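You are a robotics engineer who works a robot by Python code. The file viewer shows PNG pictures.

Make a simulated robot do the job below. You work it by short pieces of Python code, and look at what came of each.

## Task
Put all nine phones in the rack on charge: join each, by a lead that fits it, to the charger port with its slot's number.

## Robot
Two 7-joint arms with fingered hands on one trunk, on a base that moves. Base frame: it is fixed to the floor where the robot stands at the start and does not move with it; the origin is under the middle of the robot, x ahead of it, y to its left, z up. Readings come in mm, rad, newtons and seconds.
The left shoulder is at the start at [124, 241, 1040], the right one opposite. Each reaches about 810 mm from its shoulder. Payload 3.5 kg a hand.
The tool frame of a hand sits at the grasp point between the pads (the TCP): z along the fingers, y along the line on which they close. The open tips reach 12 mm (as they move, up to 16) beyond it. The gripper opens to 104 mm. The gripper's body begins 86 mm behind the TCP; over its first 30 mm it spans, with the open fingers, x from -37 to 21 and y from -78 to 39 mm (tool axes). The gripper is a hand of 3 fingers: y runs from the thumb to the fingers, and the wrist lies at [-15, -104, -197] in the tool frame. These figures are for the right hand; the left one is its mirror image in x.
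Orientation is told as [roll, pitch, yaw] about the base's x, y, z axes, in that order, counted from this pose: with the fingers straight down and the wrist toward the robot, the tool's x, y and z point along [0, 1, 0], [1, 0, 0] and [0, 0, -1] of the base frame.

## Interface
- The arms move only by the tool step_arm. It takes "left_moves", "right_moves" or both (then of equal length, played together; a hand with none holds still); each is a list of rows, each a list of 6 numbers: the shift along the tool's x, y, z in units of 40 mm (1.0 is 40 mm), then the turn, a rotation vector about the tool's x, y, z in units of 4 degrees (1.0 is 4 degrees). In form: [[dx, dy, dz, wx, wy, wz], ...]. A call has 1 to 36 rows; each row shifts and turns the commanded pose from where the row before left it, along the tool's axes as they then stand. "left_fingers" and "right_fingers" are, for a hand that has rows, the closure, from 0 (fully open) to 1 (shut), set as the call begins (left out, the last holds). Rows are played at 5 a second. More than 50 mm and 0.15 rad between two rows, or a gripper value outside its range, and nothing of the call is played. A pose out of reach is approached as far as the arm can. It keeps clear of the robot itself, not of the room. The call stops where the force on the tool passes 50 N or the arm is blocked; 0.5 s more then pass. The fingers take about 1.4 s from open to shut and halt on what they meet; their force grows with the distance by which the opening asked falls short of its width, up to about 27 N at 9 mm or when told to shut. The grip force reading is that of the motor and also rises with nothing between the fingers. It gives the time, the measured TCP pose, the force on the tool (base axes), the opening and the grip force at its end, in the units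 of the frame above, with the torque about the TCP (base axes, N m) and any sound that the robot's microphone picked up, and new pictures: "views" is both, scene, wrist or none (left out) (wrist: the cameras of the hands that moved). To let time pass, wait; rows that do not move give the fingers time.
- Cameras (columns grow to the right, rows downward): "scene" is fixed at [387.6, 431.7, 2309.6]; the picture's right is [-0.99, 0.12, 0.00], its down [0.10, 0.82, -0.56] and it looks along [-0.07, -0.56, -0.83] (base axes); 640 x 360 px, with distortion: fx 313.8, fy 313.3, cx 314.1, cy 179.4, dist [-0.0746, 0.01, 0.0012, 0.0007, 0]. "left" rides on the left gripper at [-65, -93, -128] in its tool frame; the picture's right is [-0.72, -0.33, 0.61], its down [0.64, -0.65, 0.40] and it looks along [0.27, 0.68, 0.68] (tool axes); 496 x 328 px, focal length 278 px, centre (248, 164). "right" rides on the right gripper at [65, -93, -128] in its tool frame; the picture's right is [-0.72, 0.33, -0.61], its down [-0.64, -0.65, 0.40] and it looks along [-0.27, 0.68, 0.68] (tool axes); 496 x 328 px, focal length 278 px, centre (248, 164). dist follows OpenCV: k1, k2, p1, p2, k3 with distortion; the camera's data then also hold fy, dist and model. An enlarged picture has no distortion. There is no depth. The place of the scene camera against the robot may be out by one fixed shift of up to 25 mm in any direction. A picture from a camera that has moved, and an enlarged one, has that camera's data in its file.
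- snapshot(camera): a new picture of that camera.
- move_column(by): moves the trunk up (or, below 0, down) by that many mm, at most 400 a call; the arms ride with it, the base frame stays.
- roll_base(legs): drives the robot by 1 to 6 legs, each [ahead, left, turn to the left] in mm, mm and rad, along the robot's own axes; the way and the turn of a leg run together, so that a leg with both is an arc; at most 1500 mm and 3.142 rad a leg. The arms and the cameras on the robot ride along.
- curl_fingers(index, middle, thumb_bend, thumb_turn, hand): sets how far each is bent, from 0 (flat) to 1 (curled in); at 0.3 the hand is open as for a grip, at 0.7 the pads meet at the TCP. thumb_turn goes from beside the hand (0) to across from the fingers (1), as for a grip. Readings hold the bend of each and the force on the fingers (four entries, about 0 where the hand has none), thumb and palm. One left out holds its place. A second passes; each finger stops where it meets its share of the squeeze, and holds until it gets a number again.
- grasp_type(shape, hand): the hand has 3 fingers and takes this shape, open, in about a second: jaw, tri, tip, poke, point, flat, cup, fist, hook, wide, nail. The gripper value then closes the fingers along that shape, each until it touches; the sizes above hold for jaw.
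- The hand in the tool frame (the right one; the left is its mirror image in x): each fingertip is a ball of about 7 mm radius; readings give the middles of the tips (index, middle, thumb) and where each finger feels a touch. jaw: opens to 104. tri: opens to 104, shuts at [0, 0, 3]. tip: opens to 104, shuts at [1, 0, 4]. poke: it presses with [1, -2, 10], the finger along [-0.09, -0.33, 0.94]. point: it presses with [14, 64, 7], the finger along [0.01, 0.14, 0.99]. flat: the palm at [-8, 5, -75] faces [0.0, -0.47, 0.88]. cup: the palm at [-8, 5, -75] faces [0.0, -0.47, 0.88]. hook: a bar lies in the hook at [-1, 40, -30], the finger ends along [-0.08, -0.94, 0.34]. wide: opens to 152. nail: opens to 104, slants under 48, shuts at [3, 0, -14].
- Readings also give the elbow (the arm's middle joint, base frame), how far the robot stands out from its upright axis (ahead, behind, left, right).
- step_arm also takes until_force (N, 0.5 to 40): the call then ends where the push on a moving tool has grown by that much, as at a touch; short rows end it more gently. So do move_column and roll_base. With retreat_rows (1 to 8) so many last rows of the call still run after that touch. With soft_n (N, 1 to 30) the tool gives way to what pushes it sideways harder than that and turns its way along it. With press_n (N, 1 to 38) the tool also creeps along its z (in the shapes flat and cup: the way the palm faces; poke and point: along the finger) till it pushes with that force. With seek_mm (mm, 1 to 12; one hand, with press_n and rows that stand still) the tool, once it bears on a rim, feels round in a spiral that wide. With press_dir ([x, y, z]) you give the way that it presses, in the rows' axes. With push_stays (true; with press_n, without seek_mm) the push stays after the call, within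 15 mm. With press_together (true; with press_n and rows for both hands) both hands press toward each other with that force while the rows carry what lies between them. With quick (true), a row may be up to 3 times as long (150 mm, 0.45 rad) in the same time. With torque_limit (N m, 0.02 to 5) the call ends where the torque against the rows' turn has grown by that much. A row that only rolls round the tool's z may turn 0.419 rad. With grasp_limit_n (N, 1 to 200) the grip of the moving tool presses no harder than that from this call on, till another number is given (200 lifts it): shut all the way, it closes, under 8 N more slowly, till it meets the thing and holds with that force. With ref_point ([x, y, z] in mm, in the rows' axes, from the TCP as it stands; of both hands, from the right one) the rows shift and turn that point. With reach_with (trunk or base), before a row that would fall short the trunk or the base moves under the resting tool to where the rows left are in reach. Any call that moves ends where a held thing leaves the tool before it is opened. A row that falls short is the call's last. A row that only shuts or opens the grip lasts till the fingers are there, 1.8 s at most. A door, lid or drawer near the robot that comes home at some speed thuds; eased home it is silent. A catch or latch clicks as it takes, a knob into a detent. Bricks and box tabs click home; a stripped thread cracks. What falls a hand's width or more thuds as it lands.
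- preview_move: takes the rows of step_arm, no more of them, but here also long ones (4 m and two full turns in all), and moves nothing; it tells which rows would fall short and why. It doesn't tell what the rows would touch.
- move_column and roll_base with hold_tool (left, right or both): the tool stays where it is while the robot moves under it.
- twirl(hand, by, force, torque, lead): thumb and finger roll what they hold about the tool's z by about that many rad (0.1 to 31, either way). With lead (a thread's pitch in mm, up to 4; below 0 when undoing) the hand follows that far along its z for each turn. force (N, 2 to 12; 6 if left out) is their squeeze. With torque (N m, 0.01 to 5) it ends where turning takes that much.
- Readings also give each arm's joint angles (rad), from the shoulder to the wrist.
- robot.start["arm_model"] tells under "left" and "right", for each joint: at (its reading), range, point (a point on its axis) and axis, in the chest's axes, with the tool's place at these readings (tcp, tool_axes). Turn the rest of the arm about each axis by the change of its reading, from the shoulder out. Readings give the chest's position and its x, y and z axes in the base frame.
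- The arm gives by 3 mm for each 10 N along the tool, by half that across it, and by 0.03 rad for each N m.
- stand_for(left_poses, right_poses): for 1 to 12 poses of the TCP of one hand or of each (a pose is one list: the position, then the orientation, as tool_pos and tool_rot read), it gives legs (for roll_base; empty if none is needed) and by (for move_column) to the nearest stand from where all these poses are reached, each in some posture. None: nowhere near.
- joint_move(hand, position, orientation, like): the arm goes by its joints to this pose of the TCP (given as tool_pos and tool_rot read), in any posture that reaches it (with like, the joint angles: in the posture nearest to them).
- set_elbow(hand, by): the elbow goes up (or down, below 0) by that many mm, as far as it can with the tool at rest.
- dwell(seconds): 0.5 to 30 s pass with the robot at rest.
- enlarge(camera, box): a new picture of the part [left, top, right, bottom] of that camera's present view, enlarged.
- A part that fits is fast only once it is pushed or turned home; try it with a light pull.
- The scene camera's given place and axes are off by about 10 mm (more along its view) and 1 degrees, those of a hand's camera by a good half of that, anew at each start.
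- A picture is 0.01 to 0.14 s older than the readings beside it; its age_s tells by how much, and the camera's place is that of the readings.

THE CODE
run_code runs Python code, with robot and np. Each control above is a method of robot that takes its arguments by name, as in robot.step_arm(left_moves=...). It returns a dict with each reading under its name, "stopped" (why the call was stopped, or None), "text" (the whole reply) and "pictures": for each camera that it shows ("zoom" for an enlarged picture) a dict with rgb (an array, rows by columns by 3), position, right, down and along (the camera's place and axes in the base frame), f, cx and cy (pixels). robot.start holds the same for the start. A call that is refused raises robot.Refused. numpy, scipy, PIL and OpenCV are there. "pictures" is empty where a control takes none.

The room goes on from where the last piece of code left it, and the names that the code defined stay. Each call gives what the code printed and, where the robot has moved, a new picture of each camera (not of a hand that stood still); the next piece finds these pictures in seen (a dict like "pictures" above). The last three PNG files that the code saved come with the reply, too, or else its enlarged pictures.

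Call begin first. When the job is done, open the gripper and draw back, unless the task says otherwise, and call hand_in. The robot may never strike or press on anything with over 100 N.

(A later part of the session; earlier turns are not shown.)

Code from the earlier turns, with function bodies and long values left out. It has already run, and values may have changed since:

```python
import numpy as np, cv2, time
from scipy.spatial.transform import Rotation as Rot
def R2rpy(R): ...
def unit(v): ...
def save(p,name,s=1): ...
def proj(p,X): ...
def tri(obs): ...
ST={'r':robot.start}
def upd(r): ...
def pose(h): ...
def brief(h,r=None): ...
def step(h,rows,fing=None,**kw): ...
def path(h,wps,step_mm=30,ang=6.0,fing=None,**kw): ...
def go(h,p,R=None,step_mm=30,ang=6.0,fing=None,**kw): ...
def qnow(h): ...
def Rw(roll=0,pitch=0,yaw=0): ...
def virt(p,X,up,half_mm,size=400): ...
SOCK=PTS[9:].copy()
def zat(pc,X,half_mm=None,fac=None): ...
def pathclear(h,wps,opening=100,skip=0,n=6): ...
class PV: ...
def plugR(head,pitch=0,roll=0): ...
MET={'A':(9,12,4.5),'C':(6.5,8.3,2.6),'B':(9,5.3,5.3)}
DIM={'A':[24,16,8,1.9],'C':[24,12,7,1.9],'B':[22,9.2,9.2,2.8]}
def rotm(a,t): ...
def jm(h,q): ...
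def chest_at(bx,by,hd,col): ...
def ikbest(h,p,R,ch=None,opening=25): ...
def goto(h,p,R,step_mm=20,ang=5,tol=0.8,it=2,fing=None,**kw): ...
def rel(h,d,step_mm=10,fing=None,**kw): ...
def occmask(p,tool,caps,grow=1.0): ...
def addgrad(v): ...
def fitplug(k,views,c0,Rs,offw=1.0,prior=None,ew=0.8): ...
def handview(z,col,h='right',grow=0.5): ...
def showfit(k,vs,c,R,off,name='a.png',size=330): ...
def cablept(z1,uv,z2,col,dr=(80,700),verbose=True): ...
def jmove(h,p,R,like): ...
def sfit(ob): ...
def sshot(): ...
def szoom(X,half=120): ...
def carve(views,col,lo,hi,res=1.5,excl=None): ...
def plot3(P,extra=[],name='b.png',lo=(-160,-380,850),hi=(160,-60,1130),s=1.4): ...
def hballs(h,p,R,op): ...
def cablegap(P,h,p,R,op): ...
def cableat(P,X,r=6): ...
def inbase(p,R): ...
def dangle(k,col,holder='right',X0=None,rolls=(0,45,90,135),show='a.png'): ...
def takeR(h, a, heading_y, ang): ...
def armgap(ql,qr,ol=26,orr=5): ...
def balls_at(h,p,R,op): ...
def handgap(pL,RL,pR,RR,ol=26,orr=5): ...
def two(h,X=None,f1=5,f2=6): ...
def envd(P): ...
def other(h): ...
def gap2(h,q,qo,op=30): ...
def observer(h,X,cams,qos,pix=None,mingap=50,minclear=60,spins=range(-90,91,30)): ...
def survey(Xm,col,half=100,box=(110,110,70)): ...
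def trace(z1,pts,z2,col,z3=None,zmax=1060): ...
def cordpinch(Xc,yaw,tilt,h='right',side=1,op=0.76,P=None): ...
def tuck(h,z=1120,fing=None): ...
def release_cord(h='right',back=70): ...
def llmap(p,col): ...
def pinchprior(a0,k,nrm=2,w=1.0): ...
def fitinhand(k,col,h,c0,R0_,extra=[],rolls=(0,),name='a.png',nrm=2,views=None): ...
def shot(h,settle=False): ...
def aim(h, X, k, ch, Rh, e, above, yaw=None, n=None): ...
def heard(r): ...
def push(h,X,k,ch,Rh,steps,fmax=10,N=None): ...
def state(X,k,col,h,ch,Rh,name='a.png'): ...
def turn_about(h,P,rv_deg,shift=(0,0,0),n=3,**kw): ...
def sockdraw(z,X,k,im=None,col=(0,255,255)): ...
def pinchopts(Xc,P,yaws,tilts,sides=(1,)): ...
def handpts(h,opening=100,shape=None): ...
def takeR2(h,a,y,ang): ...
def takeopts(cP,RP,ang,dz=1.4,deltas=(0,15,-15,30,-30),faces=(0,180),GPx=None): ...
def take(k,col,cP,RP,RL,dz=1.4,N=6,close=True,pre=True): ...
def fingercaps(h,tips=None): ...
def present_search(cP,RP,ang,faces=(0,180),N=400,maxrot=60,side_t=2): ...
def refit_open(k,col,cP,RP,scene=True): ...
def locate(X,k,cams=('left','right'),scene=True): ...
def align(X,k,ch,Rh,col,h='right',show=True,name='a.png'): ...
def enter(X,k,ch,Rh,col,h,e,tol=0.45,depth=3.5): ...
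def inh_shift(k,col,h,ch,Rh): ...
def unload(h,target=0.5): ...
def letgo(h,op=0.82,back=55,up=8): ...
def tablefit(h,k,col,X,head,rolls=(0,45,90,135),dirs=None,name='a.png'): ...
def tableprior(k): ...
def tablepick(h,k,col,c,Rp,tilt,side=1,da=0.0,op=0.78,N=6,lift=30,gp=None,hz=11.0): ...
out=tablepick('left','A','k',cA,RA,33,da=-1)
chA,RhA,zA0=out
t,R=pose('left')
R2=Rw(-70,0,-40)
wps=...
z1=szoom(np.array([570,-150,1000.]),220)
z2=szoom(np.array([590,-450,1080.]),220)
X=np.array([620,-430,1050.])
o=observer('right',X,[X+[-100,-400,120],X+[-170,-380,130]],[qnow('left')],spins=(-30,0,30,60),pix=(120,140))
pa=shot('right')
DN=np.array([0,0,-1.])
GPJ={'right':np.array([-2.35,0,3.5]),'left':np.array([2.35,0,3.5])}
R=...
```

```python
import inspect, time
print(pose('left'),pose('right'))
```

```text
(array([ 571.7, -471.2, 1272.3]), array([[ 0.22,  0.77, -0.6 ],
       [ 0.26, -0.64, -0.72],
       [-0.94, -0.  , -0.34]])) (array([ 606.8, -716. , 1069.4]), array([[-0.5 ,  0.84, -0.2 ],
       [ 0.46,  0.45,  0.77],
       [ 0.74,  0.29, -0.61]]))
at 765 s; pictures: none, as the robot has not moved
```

```python
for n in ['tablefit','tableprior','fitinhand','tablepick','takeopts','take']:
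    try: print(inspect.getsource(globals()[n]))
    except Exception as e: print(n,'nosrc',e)
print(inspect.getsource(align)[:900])
pr=shot('right'); pl=shot('left'); ps=sshot()
save(np.hstack([pr['rgb'],pl['rgb']]),'a.png',1.5); save(ps['rgb'],'b.png',2)
```

```text
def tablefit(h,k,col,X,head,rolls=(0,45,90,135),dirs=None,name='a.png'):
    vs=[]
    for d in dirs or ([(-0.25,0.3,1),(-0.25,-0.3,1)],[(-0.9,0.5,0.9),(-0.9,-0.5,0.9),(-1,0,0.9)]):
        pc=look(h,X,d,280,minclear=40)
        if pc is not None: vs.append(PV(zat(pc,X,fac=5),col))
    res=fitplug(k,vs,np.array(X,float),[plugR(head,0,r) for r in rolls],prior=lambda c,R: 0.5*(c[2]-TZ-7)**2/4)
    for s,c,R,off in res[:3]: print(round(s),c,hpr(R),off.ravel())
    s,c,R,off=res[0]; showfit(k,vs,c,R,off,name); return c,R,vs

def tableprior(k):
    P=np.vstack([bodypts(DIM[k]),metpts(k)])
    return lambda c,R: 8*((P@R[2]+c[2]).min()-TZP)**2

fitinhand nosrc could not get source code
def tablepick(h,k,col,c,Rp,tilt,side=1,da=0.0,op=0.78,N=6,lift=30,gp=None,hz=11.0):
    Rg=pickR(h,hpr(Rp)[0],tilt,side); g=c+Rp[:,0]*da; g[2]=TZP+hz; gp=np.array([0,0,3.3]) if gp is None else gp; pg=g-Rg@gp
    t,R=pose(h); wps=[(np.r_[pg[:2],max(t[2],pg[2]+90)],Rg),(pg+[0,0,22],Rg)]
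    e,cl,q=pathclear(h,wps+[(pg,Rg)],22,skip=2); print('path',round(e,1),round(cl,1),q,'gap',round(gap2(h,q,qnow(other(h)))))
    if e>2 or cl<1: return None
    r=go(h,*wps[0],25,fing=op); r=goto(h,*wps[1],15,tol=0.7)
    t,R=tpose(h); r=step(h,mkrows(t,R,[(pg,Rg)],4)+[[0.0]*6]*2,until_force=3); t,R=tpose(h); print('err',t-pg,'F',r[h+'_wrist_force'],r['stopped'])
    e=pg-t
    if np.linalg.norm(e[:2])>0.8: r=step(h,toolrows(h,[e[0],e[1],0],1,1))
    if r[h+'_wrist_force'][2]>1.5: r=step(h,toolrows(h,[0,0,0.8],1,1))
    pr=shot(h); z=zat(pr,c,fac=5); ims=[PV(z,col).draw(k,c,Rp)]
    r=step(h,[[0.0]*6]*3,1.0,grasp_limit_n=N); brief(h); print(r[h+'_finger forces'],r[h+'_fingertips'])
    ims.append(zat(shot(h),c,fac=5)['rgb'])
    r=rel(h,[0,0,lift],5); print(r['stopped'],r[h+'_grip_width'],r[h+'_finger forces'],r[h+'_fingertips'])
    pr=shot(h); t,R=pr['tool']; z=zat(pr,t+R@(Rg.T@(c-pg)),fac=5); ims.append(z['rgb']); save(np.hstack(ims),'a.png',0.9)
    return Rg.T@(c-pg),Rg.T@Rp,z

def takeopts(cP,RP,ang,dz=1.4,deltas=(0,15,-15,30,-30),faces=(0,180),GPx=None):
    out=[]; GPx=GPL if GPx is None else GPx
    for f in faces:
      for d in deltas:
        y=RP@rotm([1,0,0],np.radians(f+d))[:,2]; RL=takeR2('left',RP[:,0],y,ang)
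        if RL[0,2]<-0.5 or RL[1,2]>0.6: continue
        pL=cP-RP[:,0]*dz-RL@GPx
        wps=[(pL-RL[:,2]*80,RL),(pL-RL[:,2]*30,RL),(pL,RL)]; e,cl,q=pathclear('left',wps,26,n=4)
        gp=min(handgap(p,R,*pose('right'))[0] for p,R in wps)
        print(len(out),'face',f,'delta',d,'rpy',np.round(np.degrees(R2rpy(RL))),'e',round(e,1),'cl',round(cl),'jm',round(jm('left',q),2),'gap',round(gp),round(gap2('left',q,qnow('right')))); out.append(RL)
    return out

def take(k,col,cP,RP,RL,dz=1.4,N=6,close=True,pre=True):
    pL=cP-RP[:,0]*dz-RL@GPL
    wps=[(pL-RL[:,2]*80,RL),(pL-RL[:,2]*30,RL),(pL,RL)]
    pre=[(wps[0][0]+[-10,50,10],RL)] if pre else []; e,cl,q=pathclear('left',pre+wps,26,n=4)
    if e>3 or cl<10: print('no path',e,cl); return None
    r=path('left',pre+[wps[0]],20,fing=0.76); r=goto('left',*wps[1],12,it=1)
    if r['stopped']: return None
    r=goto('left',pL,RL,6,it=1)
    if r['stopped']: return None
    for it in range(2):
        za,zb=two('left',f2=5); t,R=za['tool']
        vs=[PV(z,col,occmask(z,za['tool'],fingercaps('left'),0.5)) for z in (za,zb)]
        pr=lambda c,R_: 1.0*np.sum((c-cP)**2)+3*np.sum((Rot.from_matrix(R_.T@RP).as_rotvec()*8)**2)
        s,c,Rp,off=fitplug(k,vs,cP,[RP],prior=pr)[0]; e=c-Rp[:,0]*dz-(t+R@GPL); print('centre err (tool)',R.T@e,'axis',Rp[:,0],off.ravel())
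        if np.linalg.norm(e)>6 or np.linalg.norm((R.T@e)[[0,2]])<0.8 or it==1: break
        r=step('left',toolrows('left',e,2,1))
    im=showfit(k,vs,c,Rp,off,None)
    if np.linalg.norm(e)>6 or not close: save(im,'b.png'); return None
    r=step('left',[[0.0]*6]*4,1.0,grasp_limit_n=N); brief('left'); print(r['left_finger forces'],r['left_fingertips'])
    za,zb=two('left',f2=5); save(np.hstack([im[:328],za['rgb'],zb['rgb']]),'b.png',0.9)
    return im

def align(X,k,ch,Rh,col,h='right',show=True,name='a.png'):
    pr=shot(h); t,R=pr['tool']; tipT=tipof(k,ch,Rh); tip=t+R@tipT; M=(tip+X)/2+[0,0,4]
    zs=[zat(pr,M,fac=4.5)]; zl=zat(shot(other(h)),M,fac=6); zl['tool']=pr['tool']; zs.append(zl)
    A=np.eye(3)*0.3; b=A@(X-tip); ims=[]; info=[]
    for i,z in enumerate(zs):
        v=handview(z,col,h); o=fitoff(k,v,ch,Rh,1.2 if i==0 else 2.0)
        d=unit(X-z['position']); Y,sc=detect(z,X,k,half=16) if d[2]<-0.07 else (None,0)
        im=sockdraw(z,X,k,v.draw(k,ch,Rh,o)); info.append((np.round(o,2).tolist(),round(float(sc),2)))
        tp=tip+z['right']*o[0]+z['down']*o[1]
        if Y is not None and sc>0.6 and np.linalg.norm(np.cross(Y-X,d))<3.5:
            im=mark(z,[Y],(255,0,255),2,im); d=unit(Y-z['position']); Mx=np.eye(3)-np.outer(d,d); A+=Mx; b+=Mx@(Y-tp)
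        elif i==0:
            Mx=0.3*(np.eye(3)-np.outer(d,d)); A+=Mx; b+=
at 765 s; pictures: a.png, b.png
```

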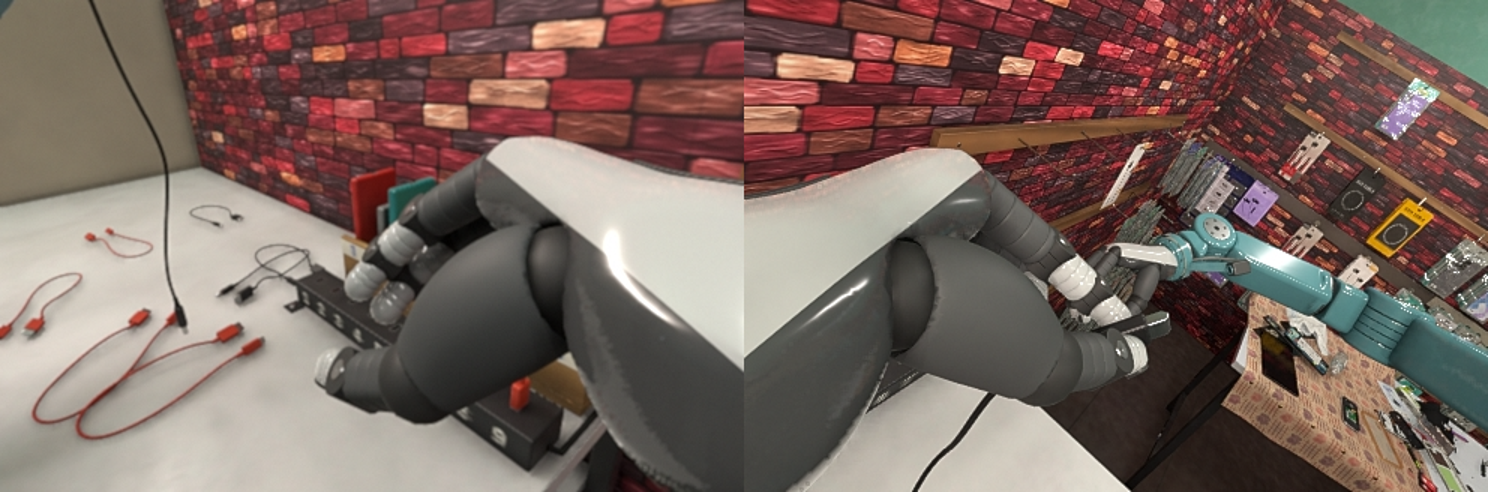

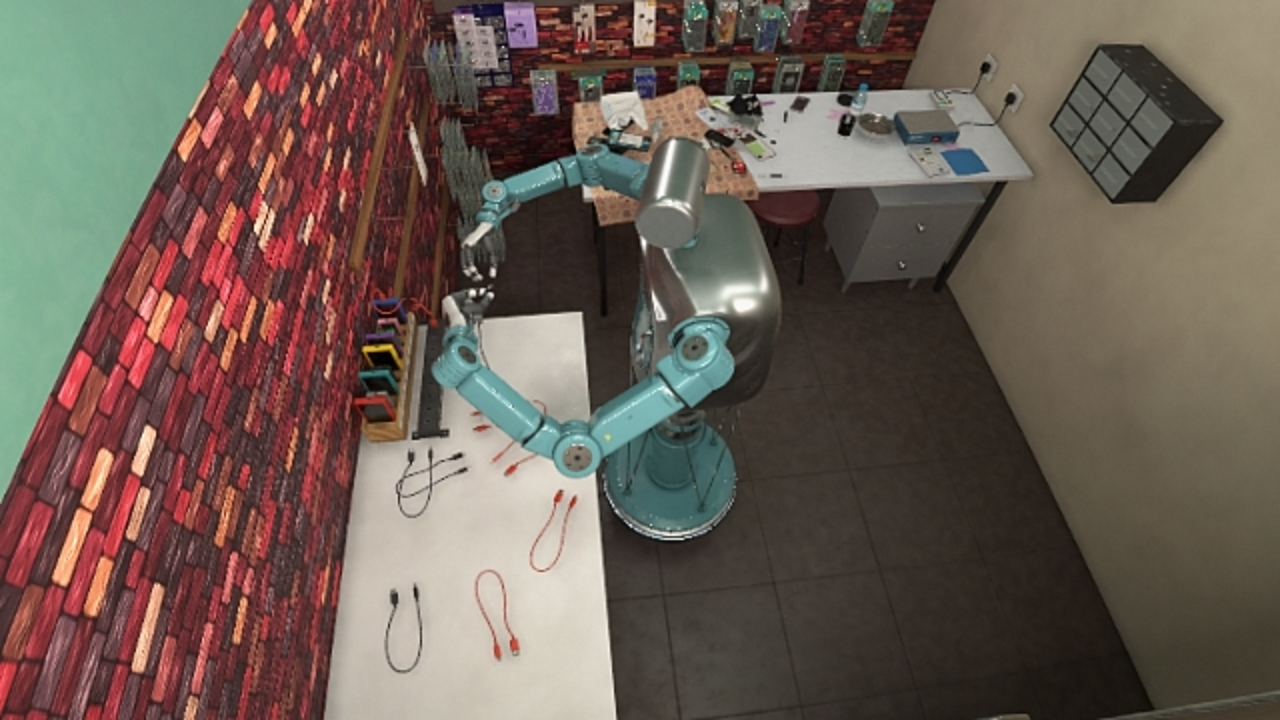

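```python
X0=np.array([605,-405,945.])
pr0=pr
for yaw in (45,60,75,90):
    Rr=takeR('right',DN,yaw,30); pg=X0-Rr@GPJ['right']
    wps=[(np.array([480,-560,1090.]),Rr),(pg-Rr[:,2]*150,Rr),(pg-Rr[:,2]*60,Rr),(pg,Rr)]
    e,cl,q=pathclear('right',wps,26); print(yaw,round(e,1),round(cl),q,round(jm('right',q),2),round(gap2('right',q,qnow('left'))),[round(handgap(*pose('left'),p,R,10,26)[0]) for p,R in wps])
print(qnow('right'),qnow('left'))
print(proj(pr0,X0))
```

```text
45 0.0 73 [ 1.36 -0.04 -1.79  1.45  0.48 -1.25  0.83] 0.36 97 [111, 96, 104, 124]
60 6.2 73 [ 1.34  0.07 -1.75  1.54  0.46 -1.07  0.6 ] 0.48 99 [120, 96, 93, 113]
75 4.9 73 [ 1.28  0.18 -1.67  1.58  0.54 -0.87  0.25] 0.58 95 [129, 83, 80, 106]
90 0.0 73 [ 1.22  0.24 -1.56  1.55  0.8  -0.73 -0.25] 0.64 92 [136, 69, 71, 102]
[ 0.97  1.04 -1.03  1.4   2.52 -0.91 -0.58] [ 1.15  0.4  -0.57  1.48  1.88 -1.3   0.6 ]
[120.68 201.39]
at 765 s; pictures: none, as the robot has not moved
```

```python
Rr=takeR('right',DN,55,30); pg=X0-Rr@GPJ['right']
r=path('right',[(np.array([480,-560,1090.]),Rr),(pg-Rr[:,2]*140,Rr)],22); brief('right')
pr1=shot('right',True)
z0=zat(pr0,X0+[0,0,-5],fac=6); z1=zat(pr1,X0,fac=3)
save(np.hstack([z0['rgb'],z1['rgb'],pr1['rgb']]),'a.png')
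print(proj(z0,X0),proj(z1,X0))
```

```text
right t 770.6 pos [ 543.8 -362.2 1067.8] rpy [-29.9  -0.2  54.7] F [-0.2  0.2 -0.3] w 24.4 gf 0.1 stop None
[243.17 148.44] [248.77 164.37]
at 772 s; pictures: scene, right, a.png
```

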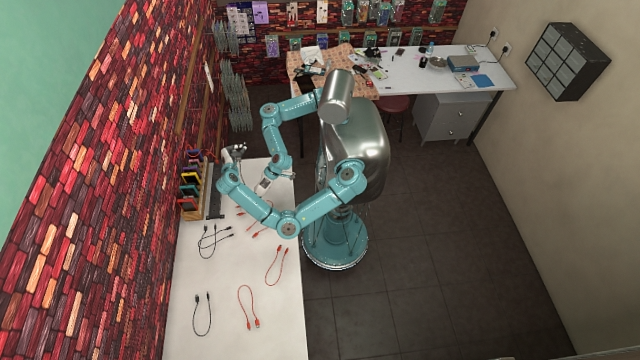

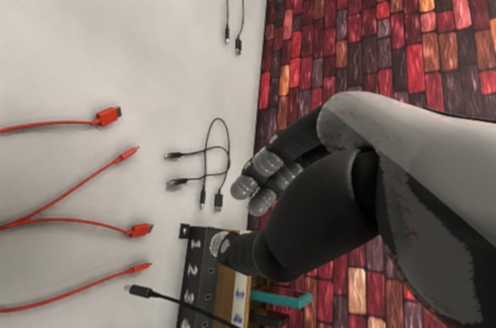

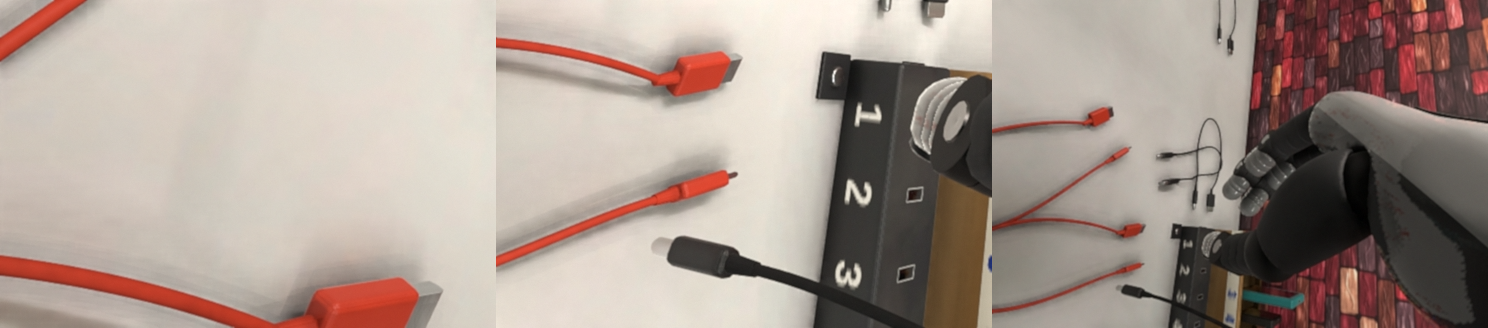

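```python
res=tri([(pr0,(121,211)),(pr1,(139.5,291))]); print(res)
Xb=np.array(res[0] if isinstance(res,tuple) else res)
z1=zat(pr1,Xb,fac=6)
va=virt(pr0,Xb,[0,0,1],40,300); print(type(va))
vs=[PV(va,'k'),PV(z1,'k')]
res=fitplug('B',vs,Xb,[plugR(0,85,r) for r in (0,30,60)])
for s,c,R,off in res: print(round(s,1),c,R[:,0],R[:,1],off.ravel())
s,cP,RP,off=res[0]; showfit('B',vs,cP,RP,off,'a.png',450)
```

```text
(array([ 595.77, -431.2 ,  942.4 ]), array([1.23, 1.23]))
<class 'dict'>
-348.8 [ 595.39 -431.5   943.15] [-0.06  0.02 -1.  ] [0.28 0.96 0.  ] [ 0.03 -0.09 -0.11  0.1 ]
-348.7 [ 595.35 -431.43  943.14] [-0.06  0.02 -1.  ] [0.27 0.96 0.  ] [ 0.07 -0.08 -0.09  0.17]
-348.7 [ 595.31 -431.54  943.2 ] [-0.06  0.02 -1.  ] [0.27 0.96 0.  ] [ 0.09 -0.07 -0.08  0.04]
at 772 s; pictures: a.png
```

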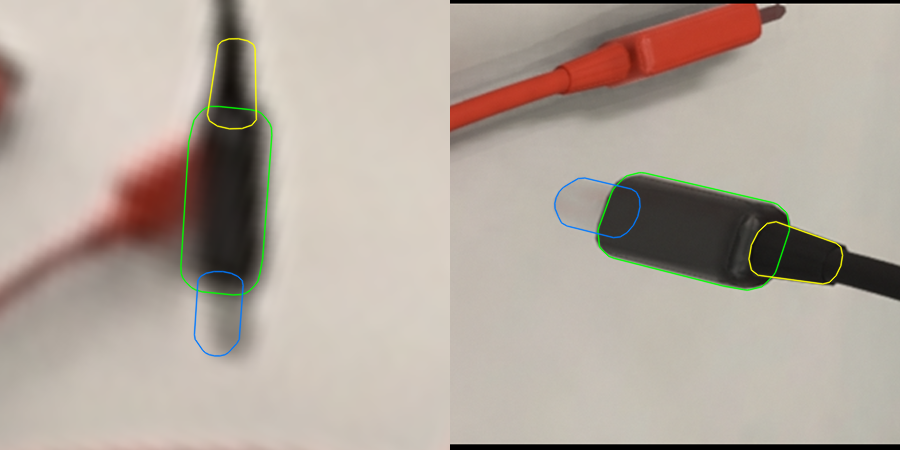

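```python
def pv(h,X,col,fac=6,settle=False):
    pc=shot(h,settle); z=zat(pc,X,fac=fac); z['tool']=pc['tool']
    return PV(z,col,occmask(z,pc['tool'],fingercaps(h),0.5))
VB=[vs[1]]
Rr=takeR('right',RP[:,0],72,30); pg=cP-RP[:,0]*3-Rr@GPJ['right']
r=go('right',pg-Rr[:,2]*110,Rr,15); r=goto('right',pg-Rr[:,2]*55,Rr,12,it=1); brief('right')
VB.append(pv('right',cP,'k',5,True))
res=fitplug('B',VB+[vs[0]],cP,[RP,RP@rotm([1,0,0],0.5),RP@rotm([1,0,0],-0.5)])
for s,c,R,off in res: print(round(s,1),c,R[:,0],R[:,1],off.ravel())
s,c,R,off=res[0]; showfit('B',VB+[vs[0]],c,R,off,'a.png',450)
```

```text
right t 775.8 pos [ 569.7 -422.4  996.1] rpy [-26.2  -0.1  71.8] F [0.5 0.7 0. ] w 24.4 gf 0.0 stop None
-525.1 [ 595.71 -432.    943.92] [-0.04 -0.   -1.  ] [ 0.26  0.97 -0.01] [-0.69 -0.26  0.77  0.58 -0.27  0.04]
-525.1 [ 595.67 -432.01  943.96] [-0.04 -0.   -1.  ] [ 0.26  0.97 -0.01] [-0.69 -0.28  0.78  0.59 -0.23  0.07]
-525.1 [ 595.72 -431.98  943.92] [-0.04 -0.   -1.  ] [ 0.26  0.97 -0.01] [-0.7  -0.23  0.76  0.61 -0.28  0.06]
at 777 s; pictures: scene, right, a.png
```

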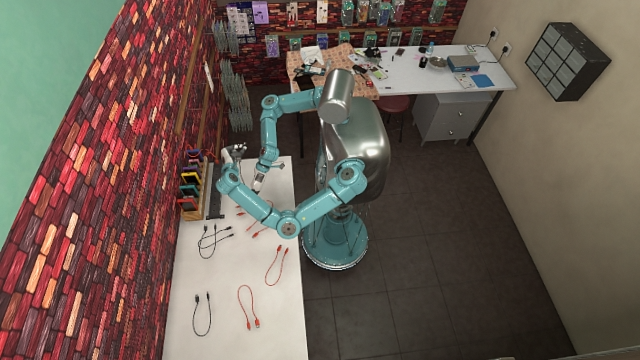

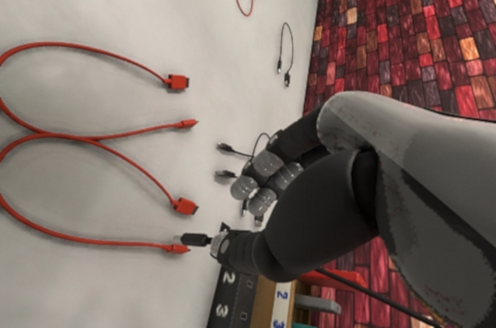

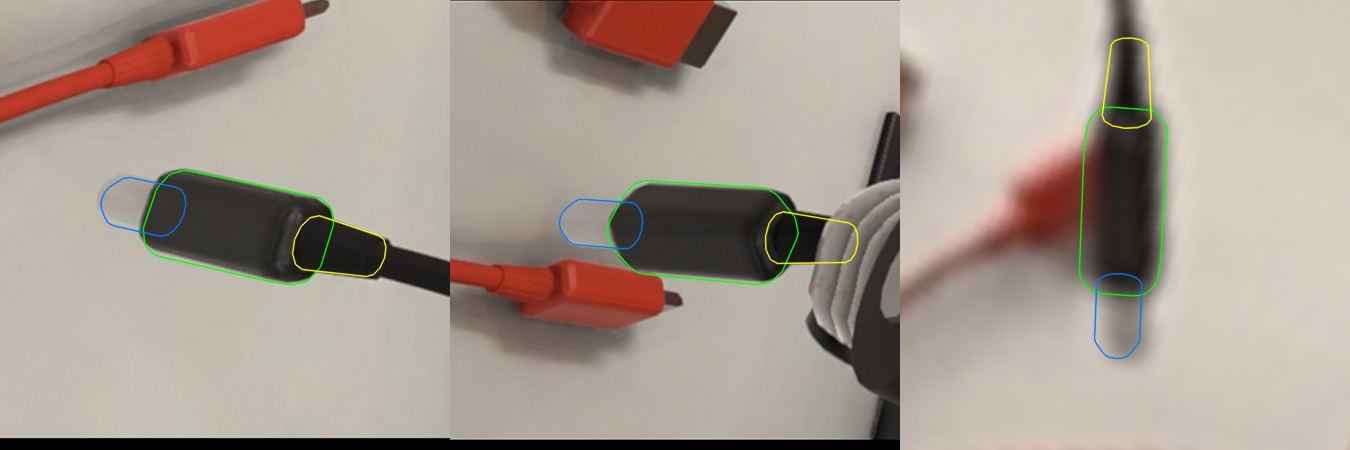

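```python
cP,RP=c,R
def bright(im,g=0.45): return (255*(np.asarray(im)/255.)**g).astype(np.uint8)
print([k for k in vars(VB[0])])
ims=[]
for v in VB:
    z=v.p if hasattr(v,'p') else v.z
    d=cP-z['position']; print('view heading',np.degrees(np.arctan2(d[1],d[0])),'elev',np.degrees(np.arcsin(unit(d)[2])),np.linalg.norm(d))
    ims.append(np.clip(np.asarray(virt(z,cP,[0,0,1],22,600)['rgb']).astype(float)*2.8,0,255).astype(np.uint8))
save(np.hstack(ims),'a.png')
```

```text
['p', 'L', 'C', 'o', 'R', 'f', 'cx', 'cy', 'G', 'd0']
view heading -17.15434342348918 elev -44.01041304822721 297.85770970062623
view heading 15.26450034915184 elev -40.46464174591589 223.6255985846874
at 777 s; pictures: a.png
```

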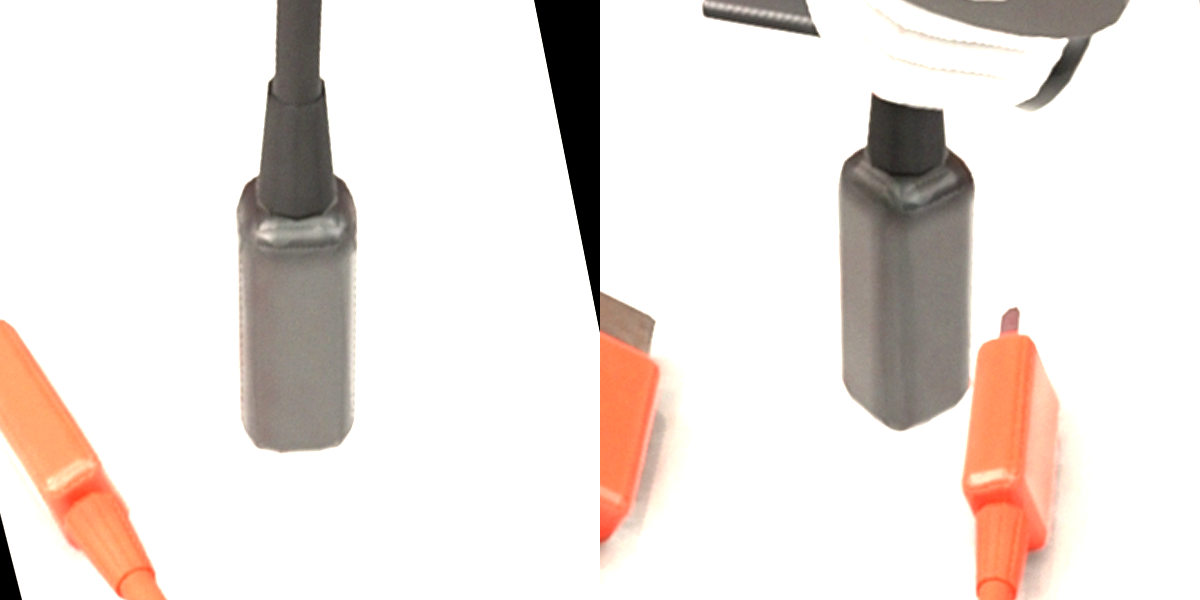

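```python
print(MET)
for d in ([22,8.0,8.0,1.9],[22,8.3,8.3,1.9],[22,8.6,8.6,2.2],[21,8.2,8.2,1.9],[23,8.2,8.2,1.9],[22,9.2,9.2,2.8]):
    DIM['B']=d; s,c,R,off=fitplug('B',VB,cP,[RP])[0]; print(d,round(s,1),c,R[:,0],off.ravel())
```

```text
{'A': (9, 12, 4.5), 'C': (6.5, 8.3, 2.6), 'B': (9, 5.3, 5.3)}
[22, 8.0, 8.0, 1.9] -418.6 [ 595.67 -432.02  944.14] [-0.07  0.01 -1.  ] [-0.72 -0.38  0.75  0.52]
[22, 8.3, 8.3, 1.9] -417.1 [ 595.9  -431.99  944.04] [-0.07  0.01 -1.  ] [-0.83 -0.3   0.76  0.46]
[22, 8.6, 8.6, 2.2] -415.3 [ 596.34 -431.96  943.4 ] [-0.07  0.02 -1.  ] [-0.81 -0.2   0.81  0.39]
[21, 8.2, 8.2, 1.9] -413.2 [ 595.26 -432.01  944.38] [-0.1   0.02 -1.  ] [-0.66 -0.48  0.68  0.61]
[23, 8.2, 8.2, 1.9] -421.1 [ 596.02 -432.    943.86] [-0.01 -0.   -1.  ] [-0.72 -0.33  0.66  0.48]
[22, 9.2, 9.2, 2.8] -403.5 [ 596.9  -432.02  943.02] [-0.08  0.02 -1.  ] [-0.88 -0.07  0.8   0.19]
at 777 s; pictures: none, as the robot has not moved
```

```python
DIM['B']=[22.5,8.1,8.1,1.9]
s,cP,RP,off=fitplug('B',VB+[vs[0]],cP,[RP])[0]; print(cP,RP[:,0],off.ravel())
Rr=takeR2('right',RP[:,0],RP[:,1],30); pg=cP-RP[:,0]*3-Rr@GPJ['right']
r=goto('right',pg-Rr[:,2]*25,Rr,8,it=1); v25=pv('right',cP,'k',5)
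r=goto('right',pg,Rr,6,it=1); brief('right'); v0=pv('right',cP,'k',5,True)
prr=lambda c,R_: 0.3*np.sum((c-cP)**2)+1*np.sum((Rot.from_matrix(R_.T@RP).as_rotvec()*8)**2)
s,c,Rp,off=fitplug('B',[v25,v0],cP,[RP],prior=prr)[0]; t,R=pose('right'); print('moved',c-cP,'err',R.T@(c-Rp[:,0]*3-t)-GPJ['right'],off.ravel())
showfit('B',[v25,v0],c,Rp,off,'a.png',450); save(v0.p['rgb'],'b.png',1.5); print(ST['r']['right_fingertips'])
```

```text
[ 595.59 -431.98  944.07] [-0.02  0.   -1.  ] [-0.74 -0.47  0.65  0.62  0.02  0.01]
right t 783.0 pos [ 593.  -430.6  950.2] rpy [-28.6  -0.1  79. ] F [ 0.4  0.3 -0.5] w 24.4 gf 0.0 stop None
moved [ 0.5  -0.2   1.32] err [ 0.07 -0.97 -0.07] [-0.4  -0.01  0.38 -0.12]
[[6.2, 19.3, 4.5], [-10.2, 19.8, 4.9], [0.4, -19.6, 2.1]]
at 784 s; pictures: scene, right, a.png, b.png
```

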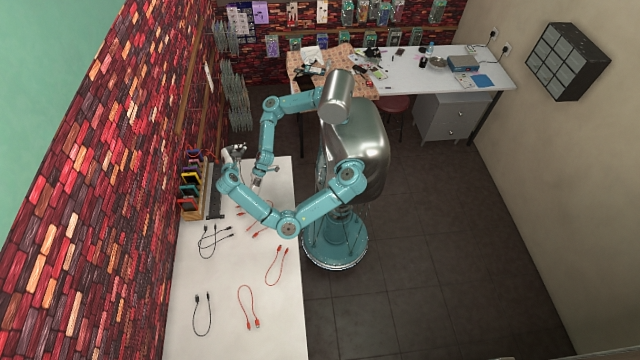

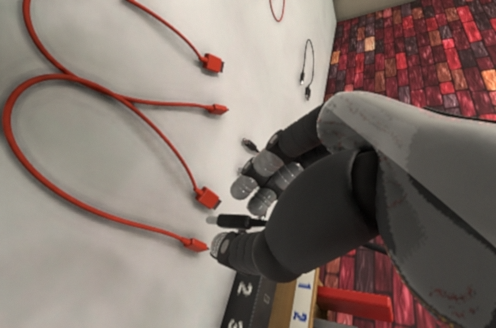

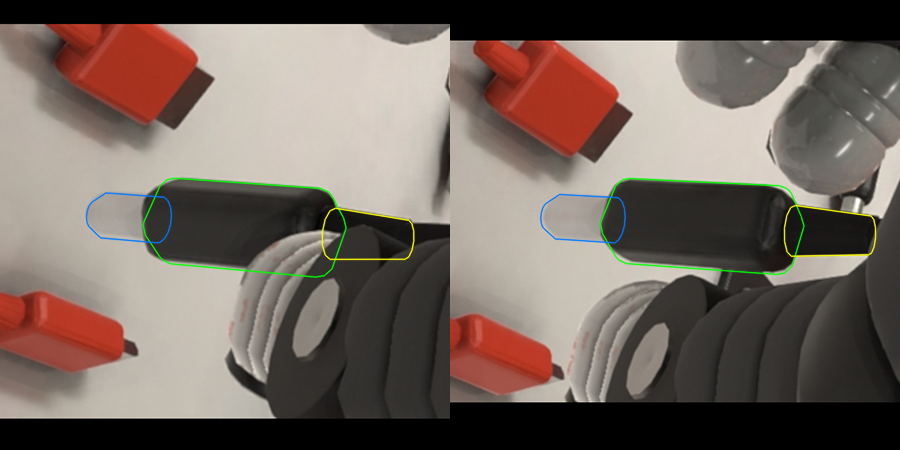

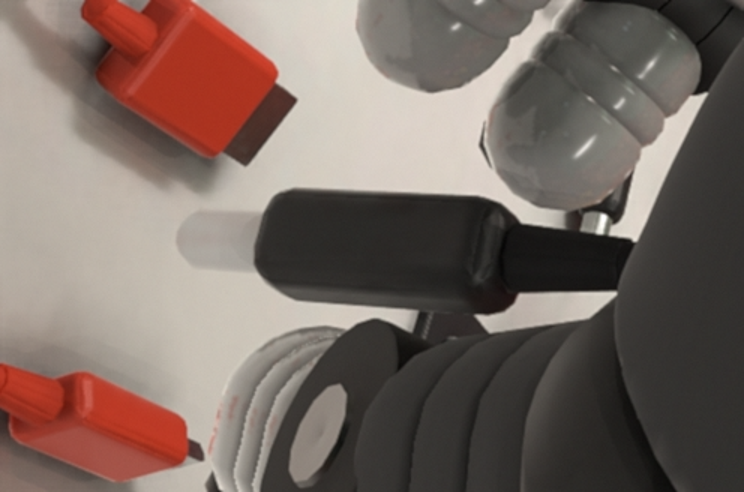

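```python
ims=[]
for v in (v25,v0):
    z=v.p; d=c-z['position']; print('view heading',np.degrees(np.arctan2(d[1],d[0])),'elev',np.degrees(np.arcsin(unit(d)[2])),np.linalg.norm(d))
    ims.append(np.clip(np.asarray(virt(z,c,[0,0,1],22,600)['rgb']).astype(float)*3.2,0,255).astype(np.uint8))
save(np.hstack(ims),'a.png')
for s,c_,Rp_,off in fitplug('B',[v25,v0],c,[Rp@rotm([1,0,0],np.radians(a)) for a in (-40,-20,0,20)],prior=lambda c_,R_: 0.3*np.sum((c_-cP)**2)+20*np.sum((R_[:,0]-RP[:,0])**2)*10): print(round(s,1),c_,Rp_[:,0],np.degrees(np.arctan2(Rp_[1,1],Rp_[0,1])))
```

```text
view heading 23.07317733139006 elev -34.28178146677635 197.51708874492564
view heading 26.125495032785146 elev -30.724521193229126 178.34459933877417
-369.5 [ 594.93 -432.62  946.28] [-0.1  -0.04 -0.99] 92.41304792698836
-367.9 [ 595.55 -432.22  945.72] [-0.1  -0.04 -0.99] 135.9834720742835
-367.1 [ 596.03 -432.14  945.41] [-0.09 -0.04 -1.  ] 83.54003440577476
-365.8 [ 595.9  -432.22  945.43] [-0.09 -0.04 -1.  ] 59.9139732497518
at 784 s; pictures: a.png
```

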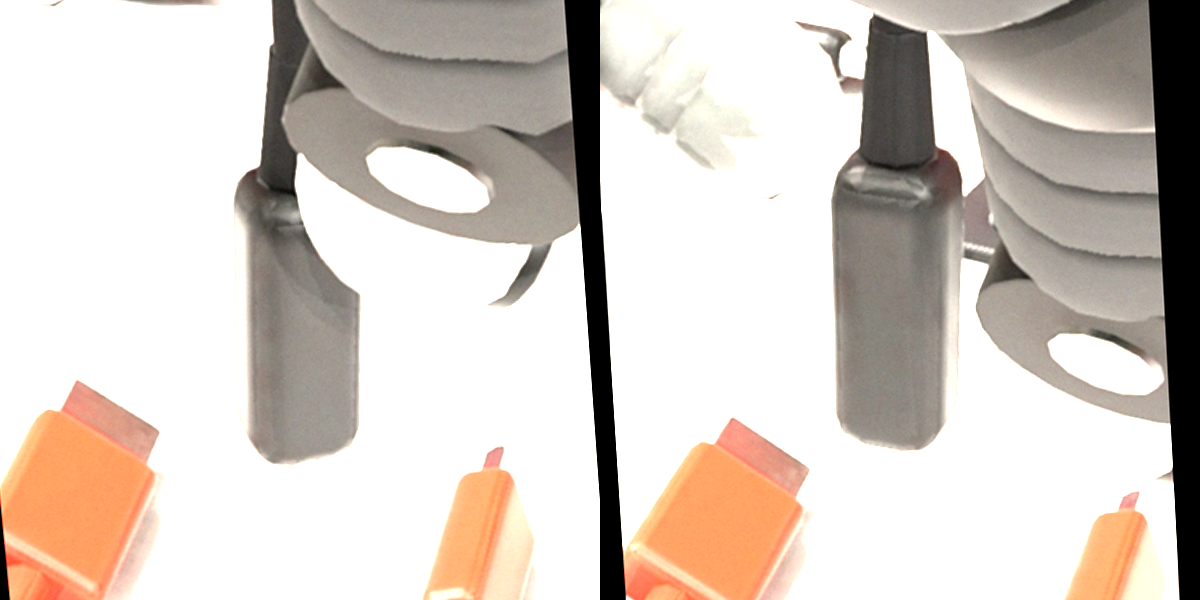

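```python
r=step('right',[[0.0]*6]*4,1.0,grasp_limit_n=3); brief('right'); print(r['right_finger forces'],r['right_fingertips'])
v1=pv('right',cP,'k',5,True); r=ST['r']; print(r['right_finger forces'],r['right_fingertips'],r['right_grip_width'])
save(np.hstack([v0.p['rgb'],v1.p['rgb']]),'a.png',1.4)
```

```text
right t 786.7 pos [ 593.  -430.5  950.3] rpy [-28.6  -0.1  79.1] F [-1.2  0.9 -0.3] w 0.2 gf 3.0 stop None
[0.0, 2.1, 0.0, 0.1, 0.0, 0.1] [[6.3, 0.1, 2.0], [-11.7, 4.6, 3.3], [0.3, -10.2, 3.4]]
[0.0, 2.1, 0.1, 0.0, 0.1, 0.0] [[6.3, 0.1, 2.0], [-11.7, 4.6, 3.3], [0.3, -10.2, 3.4]] 0.2
at 787 s; pictures: scene, right, a.png
```

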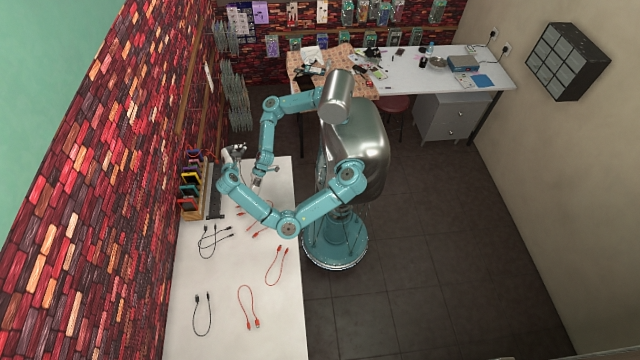

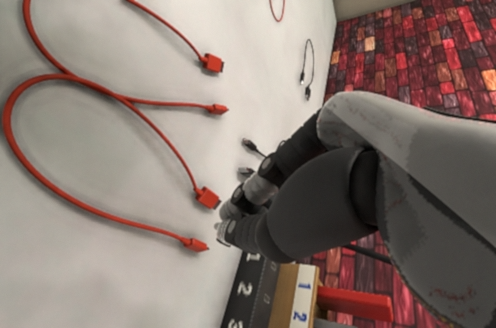

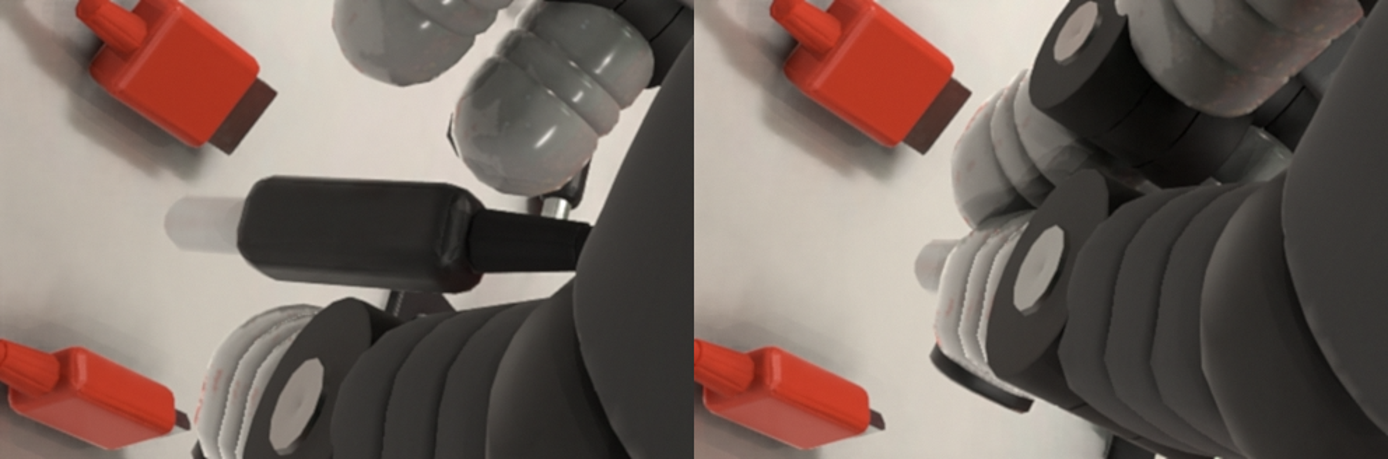

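```python
t,R=pose('right'); zs=zat(sshot(),t,fac=10); pl=shot('left'); print(proj(pl,t))
print({k:v for k,v in ST['r'].items() if k.startswith('right') and k not in('right_joints',)})
save(np.hstack([zs['rgb'][:328],zat(shot('right'),t+R@[0,0,10],fac=6)['rgb']]),'a.png',1.4)
```

```text
[ 73.32 417.87]
{'right_tool_pos': [593.0, -430.5, 950.3], 'right_tool_rot': [-0.499, -0.001, 1.38], 'right_wrist_force': [0.2, 1.6, 0.1], 'right_torque': [0.01, -0.01, -0.01], 'right_grip_width': 0.2, 'right_gripper_force': 3.0, 'right_shape': 'jaw', 'right_bend': [0.71, 0.71, 0.7, 1.0], 'right_finger forces': [0.0, 2.1, 0.1, 0.0, 0.1, 0.0], 'right_fingertips': [[6.3, 0.1, 2.0], [-11.7, 4.6, 3.3], [0.3, -10.2, 3.4]], 'right_joint angles': [1.335, 0.291, -1.712, 1.684, 0.621, -0.799, 0.201], 'right_elbow': [427.7, -784.2, 1190.7], "right joints allow a turn about the tool's z of": [1.92, -1.92], 'right_mean force': [0.19, -0.2, 0.2], 'right_touch': [None, [-8.5, 2.1, 5.0], None]}
at 787 s; pictures: a.png
```

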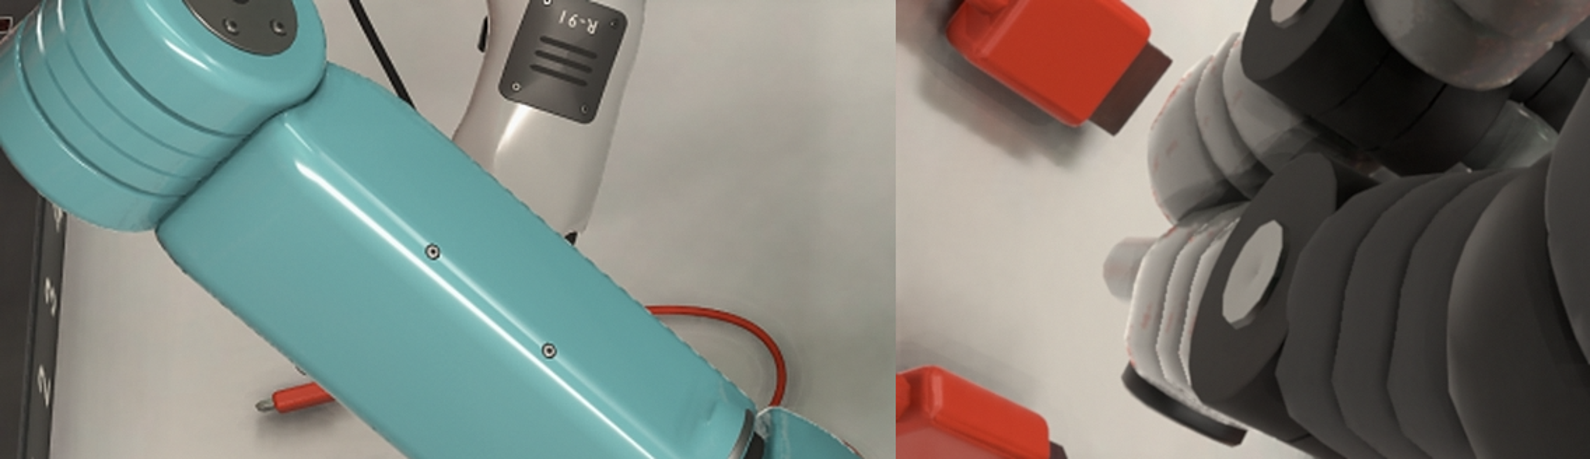

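```python
r=rel('right',[0,0,35],6); print(r['right_finger forces'],r['right_fingertips'],r['right_touch'])
t,R=pose('right'); z=zat(shot('right',True),t+R@[0,0,10],fac=6); save(z['rgb'],'a.png',1.4)
print(R,t)
import dis
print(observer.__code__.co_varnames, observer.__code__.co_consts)
```

```text
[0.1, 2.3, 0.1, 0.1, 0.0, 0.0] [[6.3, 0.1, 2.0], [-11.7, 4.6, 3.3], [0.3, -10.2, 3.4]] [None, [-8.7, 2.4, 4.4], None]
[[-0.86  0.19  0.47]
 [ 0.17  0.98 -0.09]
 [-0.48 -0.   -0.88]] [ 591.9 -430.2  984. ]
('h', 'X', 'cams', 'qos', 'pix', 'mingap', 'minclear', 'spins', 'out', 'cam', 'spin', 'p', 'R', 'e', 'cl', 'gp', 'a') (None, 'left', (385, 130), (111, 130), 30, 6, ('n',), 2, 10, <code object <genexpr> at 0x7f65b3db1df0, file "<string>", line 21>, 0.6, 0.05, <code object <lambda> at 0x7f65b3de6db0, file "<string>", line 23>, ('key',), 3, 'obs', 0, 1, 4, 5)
at 789 s; pictures: scene, right, a.png
```

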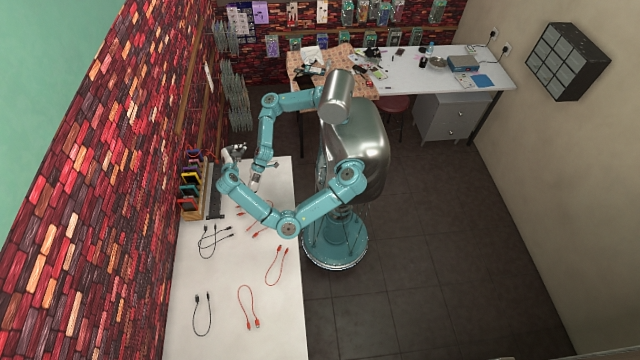

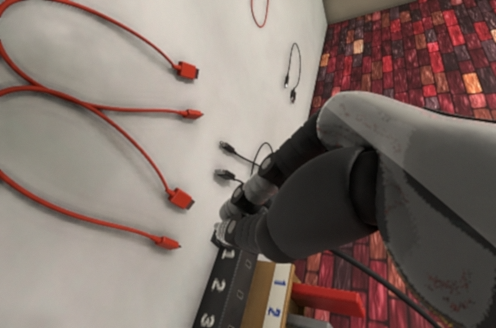

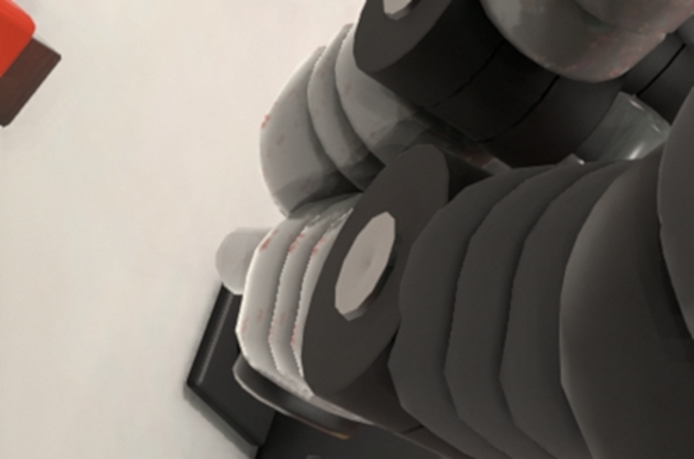

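```python
t,R=pose('right'); X=t+R@[-3,0,8]
cams=[X+unit(np.array(d,float))*L for d in [(0.3,1,0.2),(0.5,1,0.3),(0,1,0.1),(0.6,0.8,0.5),(0.2,1,0.5)] for L in (260,320)]
o=observer('left',X,cams,[qnow('right')],minclear=40)
for a in o[:6]: print(np.round(a[0],2),np.round(a[1]),a[2],np.round(np.degrees(R2rpy(a[3]))),a[4:], 'dist',np.linalg.norm(a[2]-X))
```

```text
obs 0.38 77 [ 531.34 -304.15 1001.72] [-124.32   81.49  -59.09] [ 643.03 -202.6  1092.97] -90
obs 0.37 92 [ 560.6  -291.6   964.91] [-81.09  57.5  -30.99] [ 643.03 -202.6  1092.97] -60
obs 0.27 78 [ 673.78 -326.75 1043.87] [  46.36  -45.37 -120.13] [ 597.25 -172.81 1004.38] 90
0.38 77.0 [ 531.34 -304.15 1001.72] [-124.   81.  -59.] (array([ 643.03, -202.6 , 1092.97]), -90) dist 145.28098867250122
0.37 92.0 [ 560.6  -291.6   964.91] [-81.  57. -31.] (array([ 643.03, -202.6 , 1092.97]), -60) dist 145.28098867250125
0.27 78.0 [ 673.78 -326.75 1043.87] [  46.  -45. -120.] (array([ 597.25, -172.81, 1004.38]), 90) dist 145.28098867250122
0.25 121.0 [ 541.9  -251.32 1028.13] [-124.   81.  -59.] (array([ 653.6 , -149.78, 1119.38]), -90) dist 194.92901529396303
0.24 130.0 [ 571.17 -238.77  991.32] [-81.  57. -31.] (array([ 653.6 , -149.78, 1119.38]), -60) dist 194.92901529396303
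0.21 99.0 [ 604.91 -290.41  944.81] [-67.  32. -34.] (array([ 643.03, -202.6 , 1092.97]), -30) dist 145.28098867250125
at 789 s; pictures: none, as the robot has not moved
```

```python
r=rel('right',[0,0,-34],6); r=step('right',[[0.0]*6]*4,0.76); t,R=pose('right')
v=pv('right',cP,'k',5); r=go('right',t-R[:,2]*90,None,10)
def tips(h='right'):
    r=ST['r']; return r[h+'_fingertips'],r[h+'_bend'],r[h+'_grip_width'],r[h+'_finger forces']
for val in (0.88,0.92,0.96,0.76):
    r=step('right',[[0.0]*6]*4,val,grasp_limit_n=15); print('jaw',val,tips())
upd(robot.grasp_type(shape='tri',hand='right'))
for val in (0.76,0.88,0.92,0.96):
    r=step('right',[[0.0]*6]*5,val); print('tri',val,tips())
for b in (0.62,0.64,0.66):
    upd(robot.curl_fingers(index=b,middle=b,thumb_bend=b,hand='right')); print('curl',b,tips())
upd(robot.curl_fingers(thumb_turn=0.95,hand='right')); print('turn .95',tips())
save(v.p['rgb'],'a.png')
```

```text
jaw 0.88 ([[5.6, 14.5, 3.9], [-11.2, 13.4, 4.2], [0.1, -13.2, 2.5]], [0.65, 0.65, 0.65, 1.0], 12.7, [0.0, 0.0, 0.0, 0.0, 0.1, 0.0])
jaw 0.92 ([[5.7, 10.6, 4.0], [-11.0, 10.8, 3.9], [0.7, -11.6, 3.2]], [0.67, 0.67, 0.67, 1.0], 8.7, [0.0, 0.1, 0.1, 0.0, 0.0, 0.0])
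jaw 0.96 ([[6.6, 9.8, 4.1], [-11.0, 9.5, 3.3], [0.5, -9.9, 3.3]], [0.68, 0.68, 0.69, 1.0], 3.0, [0.1, 0.0, 0.0, 0.0, 0.0, 0.0])
jaw 0.76 ([[6.0, 18.6, 4.3], [-10.8, 20.3, 4.4], [-0.2, -20.4, 3.8]], [0.6, 0.6, 0.61, 1.0], 23.9, [0.0, 0.0, 0.1, 0.0, 0.1, 0.0])
tri 0.76 ([[9.6, 19.1, 3.8], [-8.7, 20.1, 4.2], [0.2, -20.7, 3.2]], [0.6, 0.6, 0.61, 1.0], 25.1, [0.1, 0.0, 0.0, 0.0, 0.1, 0.1])
tri 0.88 ([[8.8, 13.7, 3.9], [-8.7, 13.2, 4.9], [-0.3, -14.2, 3.1]], [0.65, 0.65, 0.65, 1.0], 12.8, [0.0, 0.1, 0.1, 0.0, 0.0, 0.0])
tri 0.92 ([[8.1, 10.7, 3.9], [-9.2, 10.1, 3.6], [0.3, -12.1, 3.2]], [0.67, 0.67, 0.68, 1.0], 6.8, [0.1, 0.0, 0.0, 0.1, 0.0, 0.0])
tri 0.96 ([[7.8, 9.4, 3.8], [-9.5, 8.9, 4.0], [-0.1, -10.7, 3.6]], [0.68, 0.69, 0.68, 1.0], 4.5, [0.0, 0.0, 0.1, 0.1, 0.0, 0.0])
curl 0.62 ([[5.5, 15.5, 4.2], [-11.0, 18.0, 4.0], [-1.5, -18.7, 3.3]], [0.62, 0.62, 0.63, 1.0], 21.1, [0.1, 0.0, 0.1, 0.1, 0.0, 0.0])
curl 0.64 ([[5.5, 15.0, 4.1], [-11.3, 15.5, 4.1], [0.7, -16.4, 3.7]], [0.64, 0.64, 0.64, 1.0], 16.6, [0.0, 0.0, 0.0, 0.1, 0.1, 0.1])
curl 0.66 ([[5.6, 12.3, 4.3], [-10.7, 12.2, 4.0], [0.3, -13.2, 2.9]], [0.66, 0.66, 0.66, 1.0], 11.3, [0.0, 0.0, 0.0, 0.0, 0.0, 0.0])
turn .95 ([[5.6, 12.3, 4.3], [-10.7, 12.2, 4.0], [6.7, -14.7, 3.0]], [0.66, 0.66, 0.66, 0.98], 11.4, [0.0, 0.1, 0.0, 0.0, 0.0, 0.0])
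at 813 s; pictures: scene, right, a.png
```

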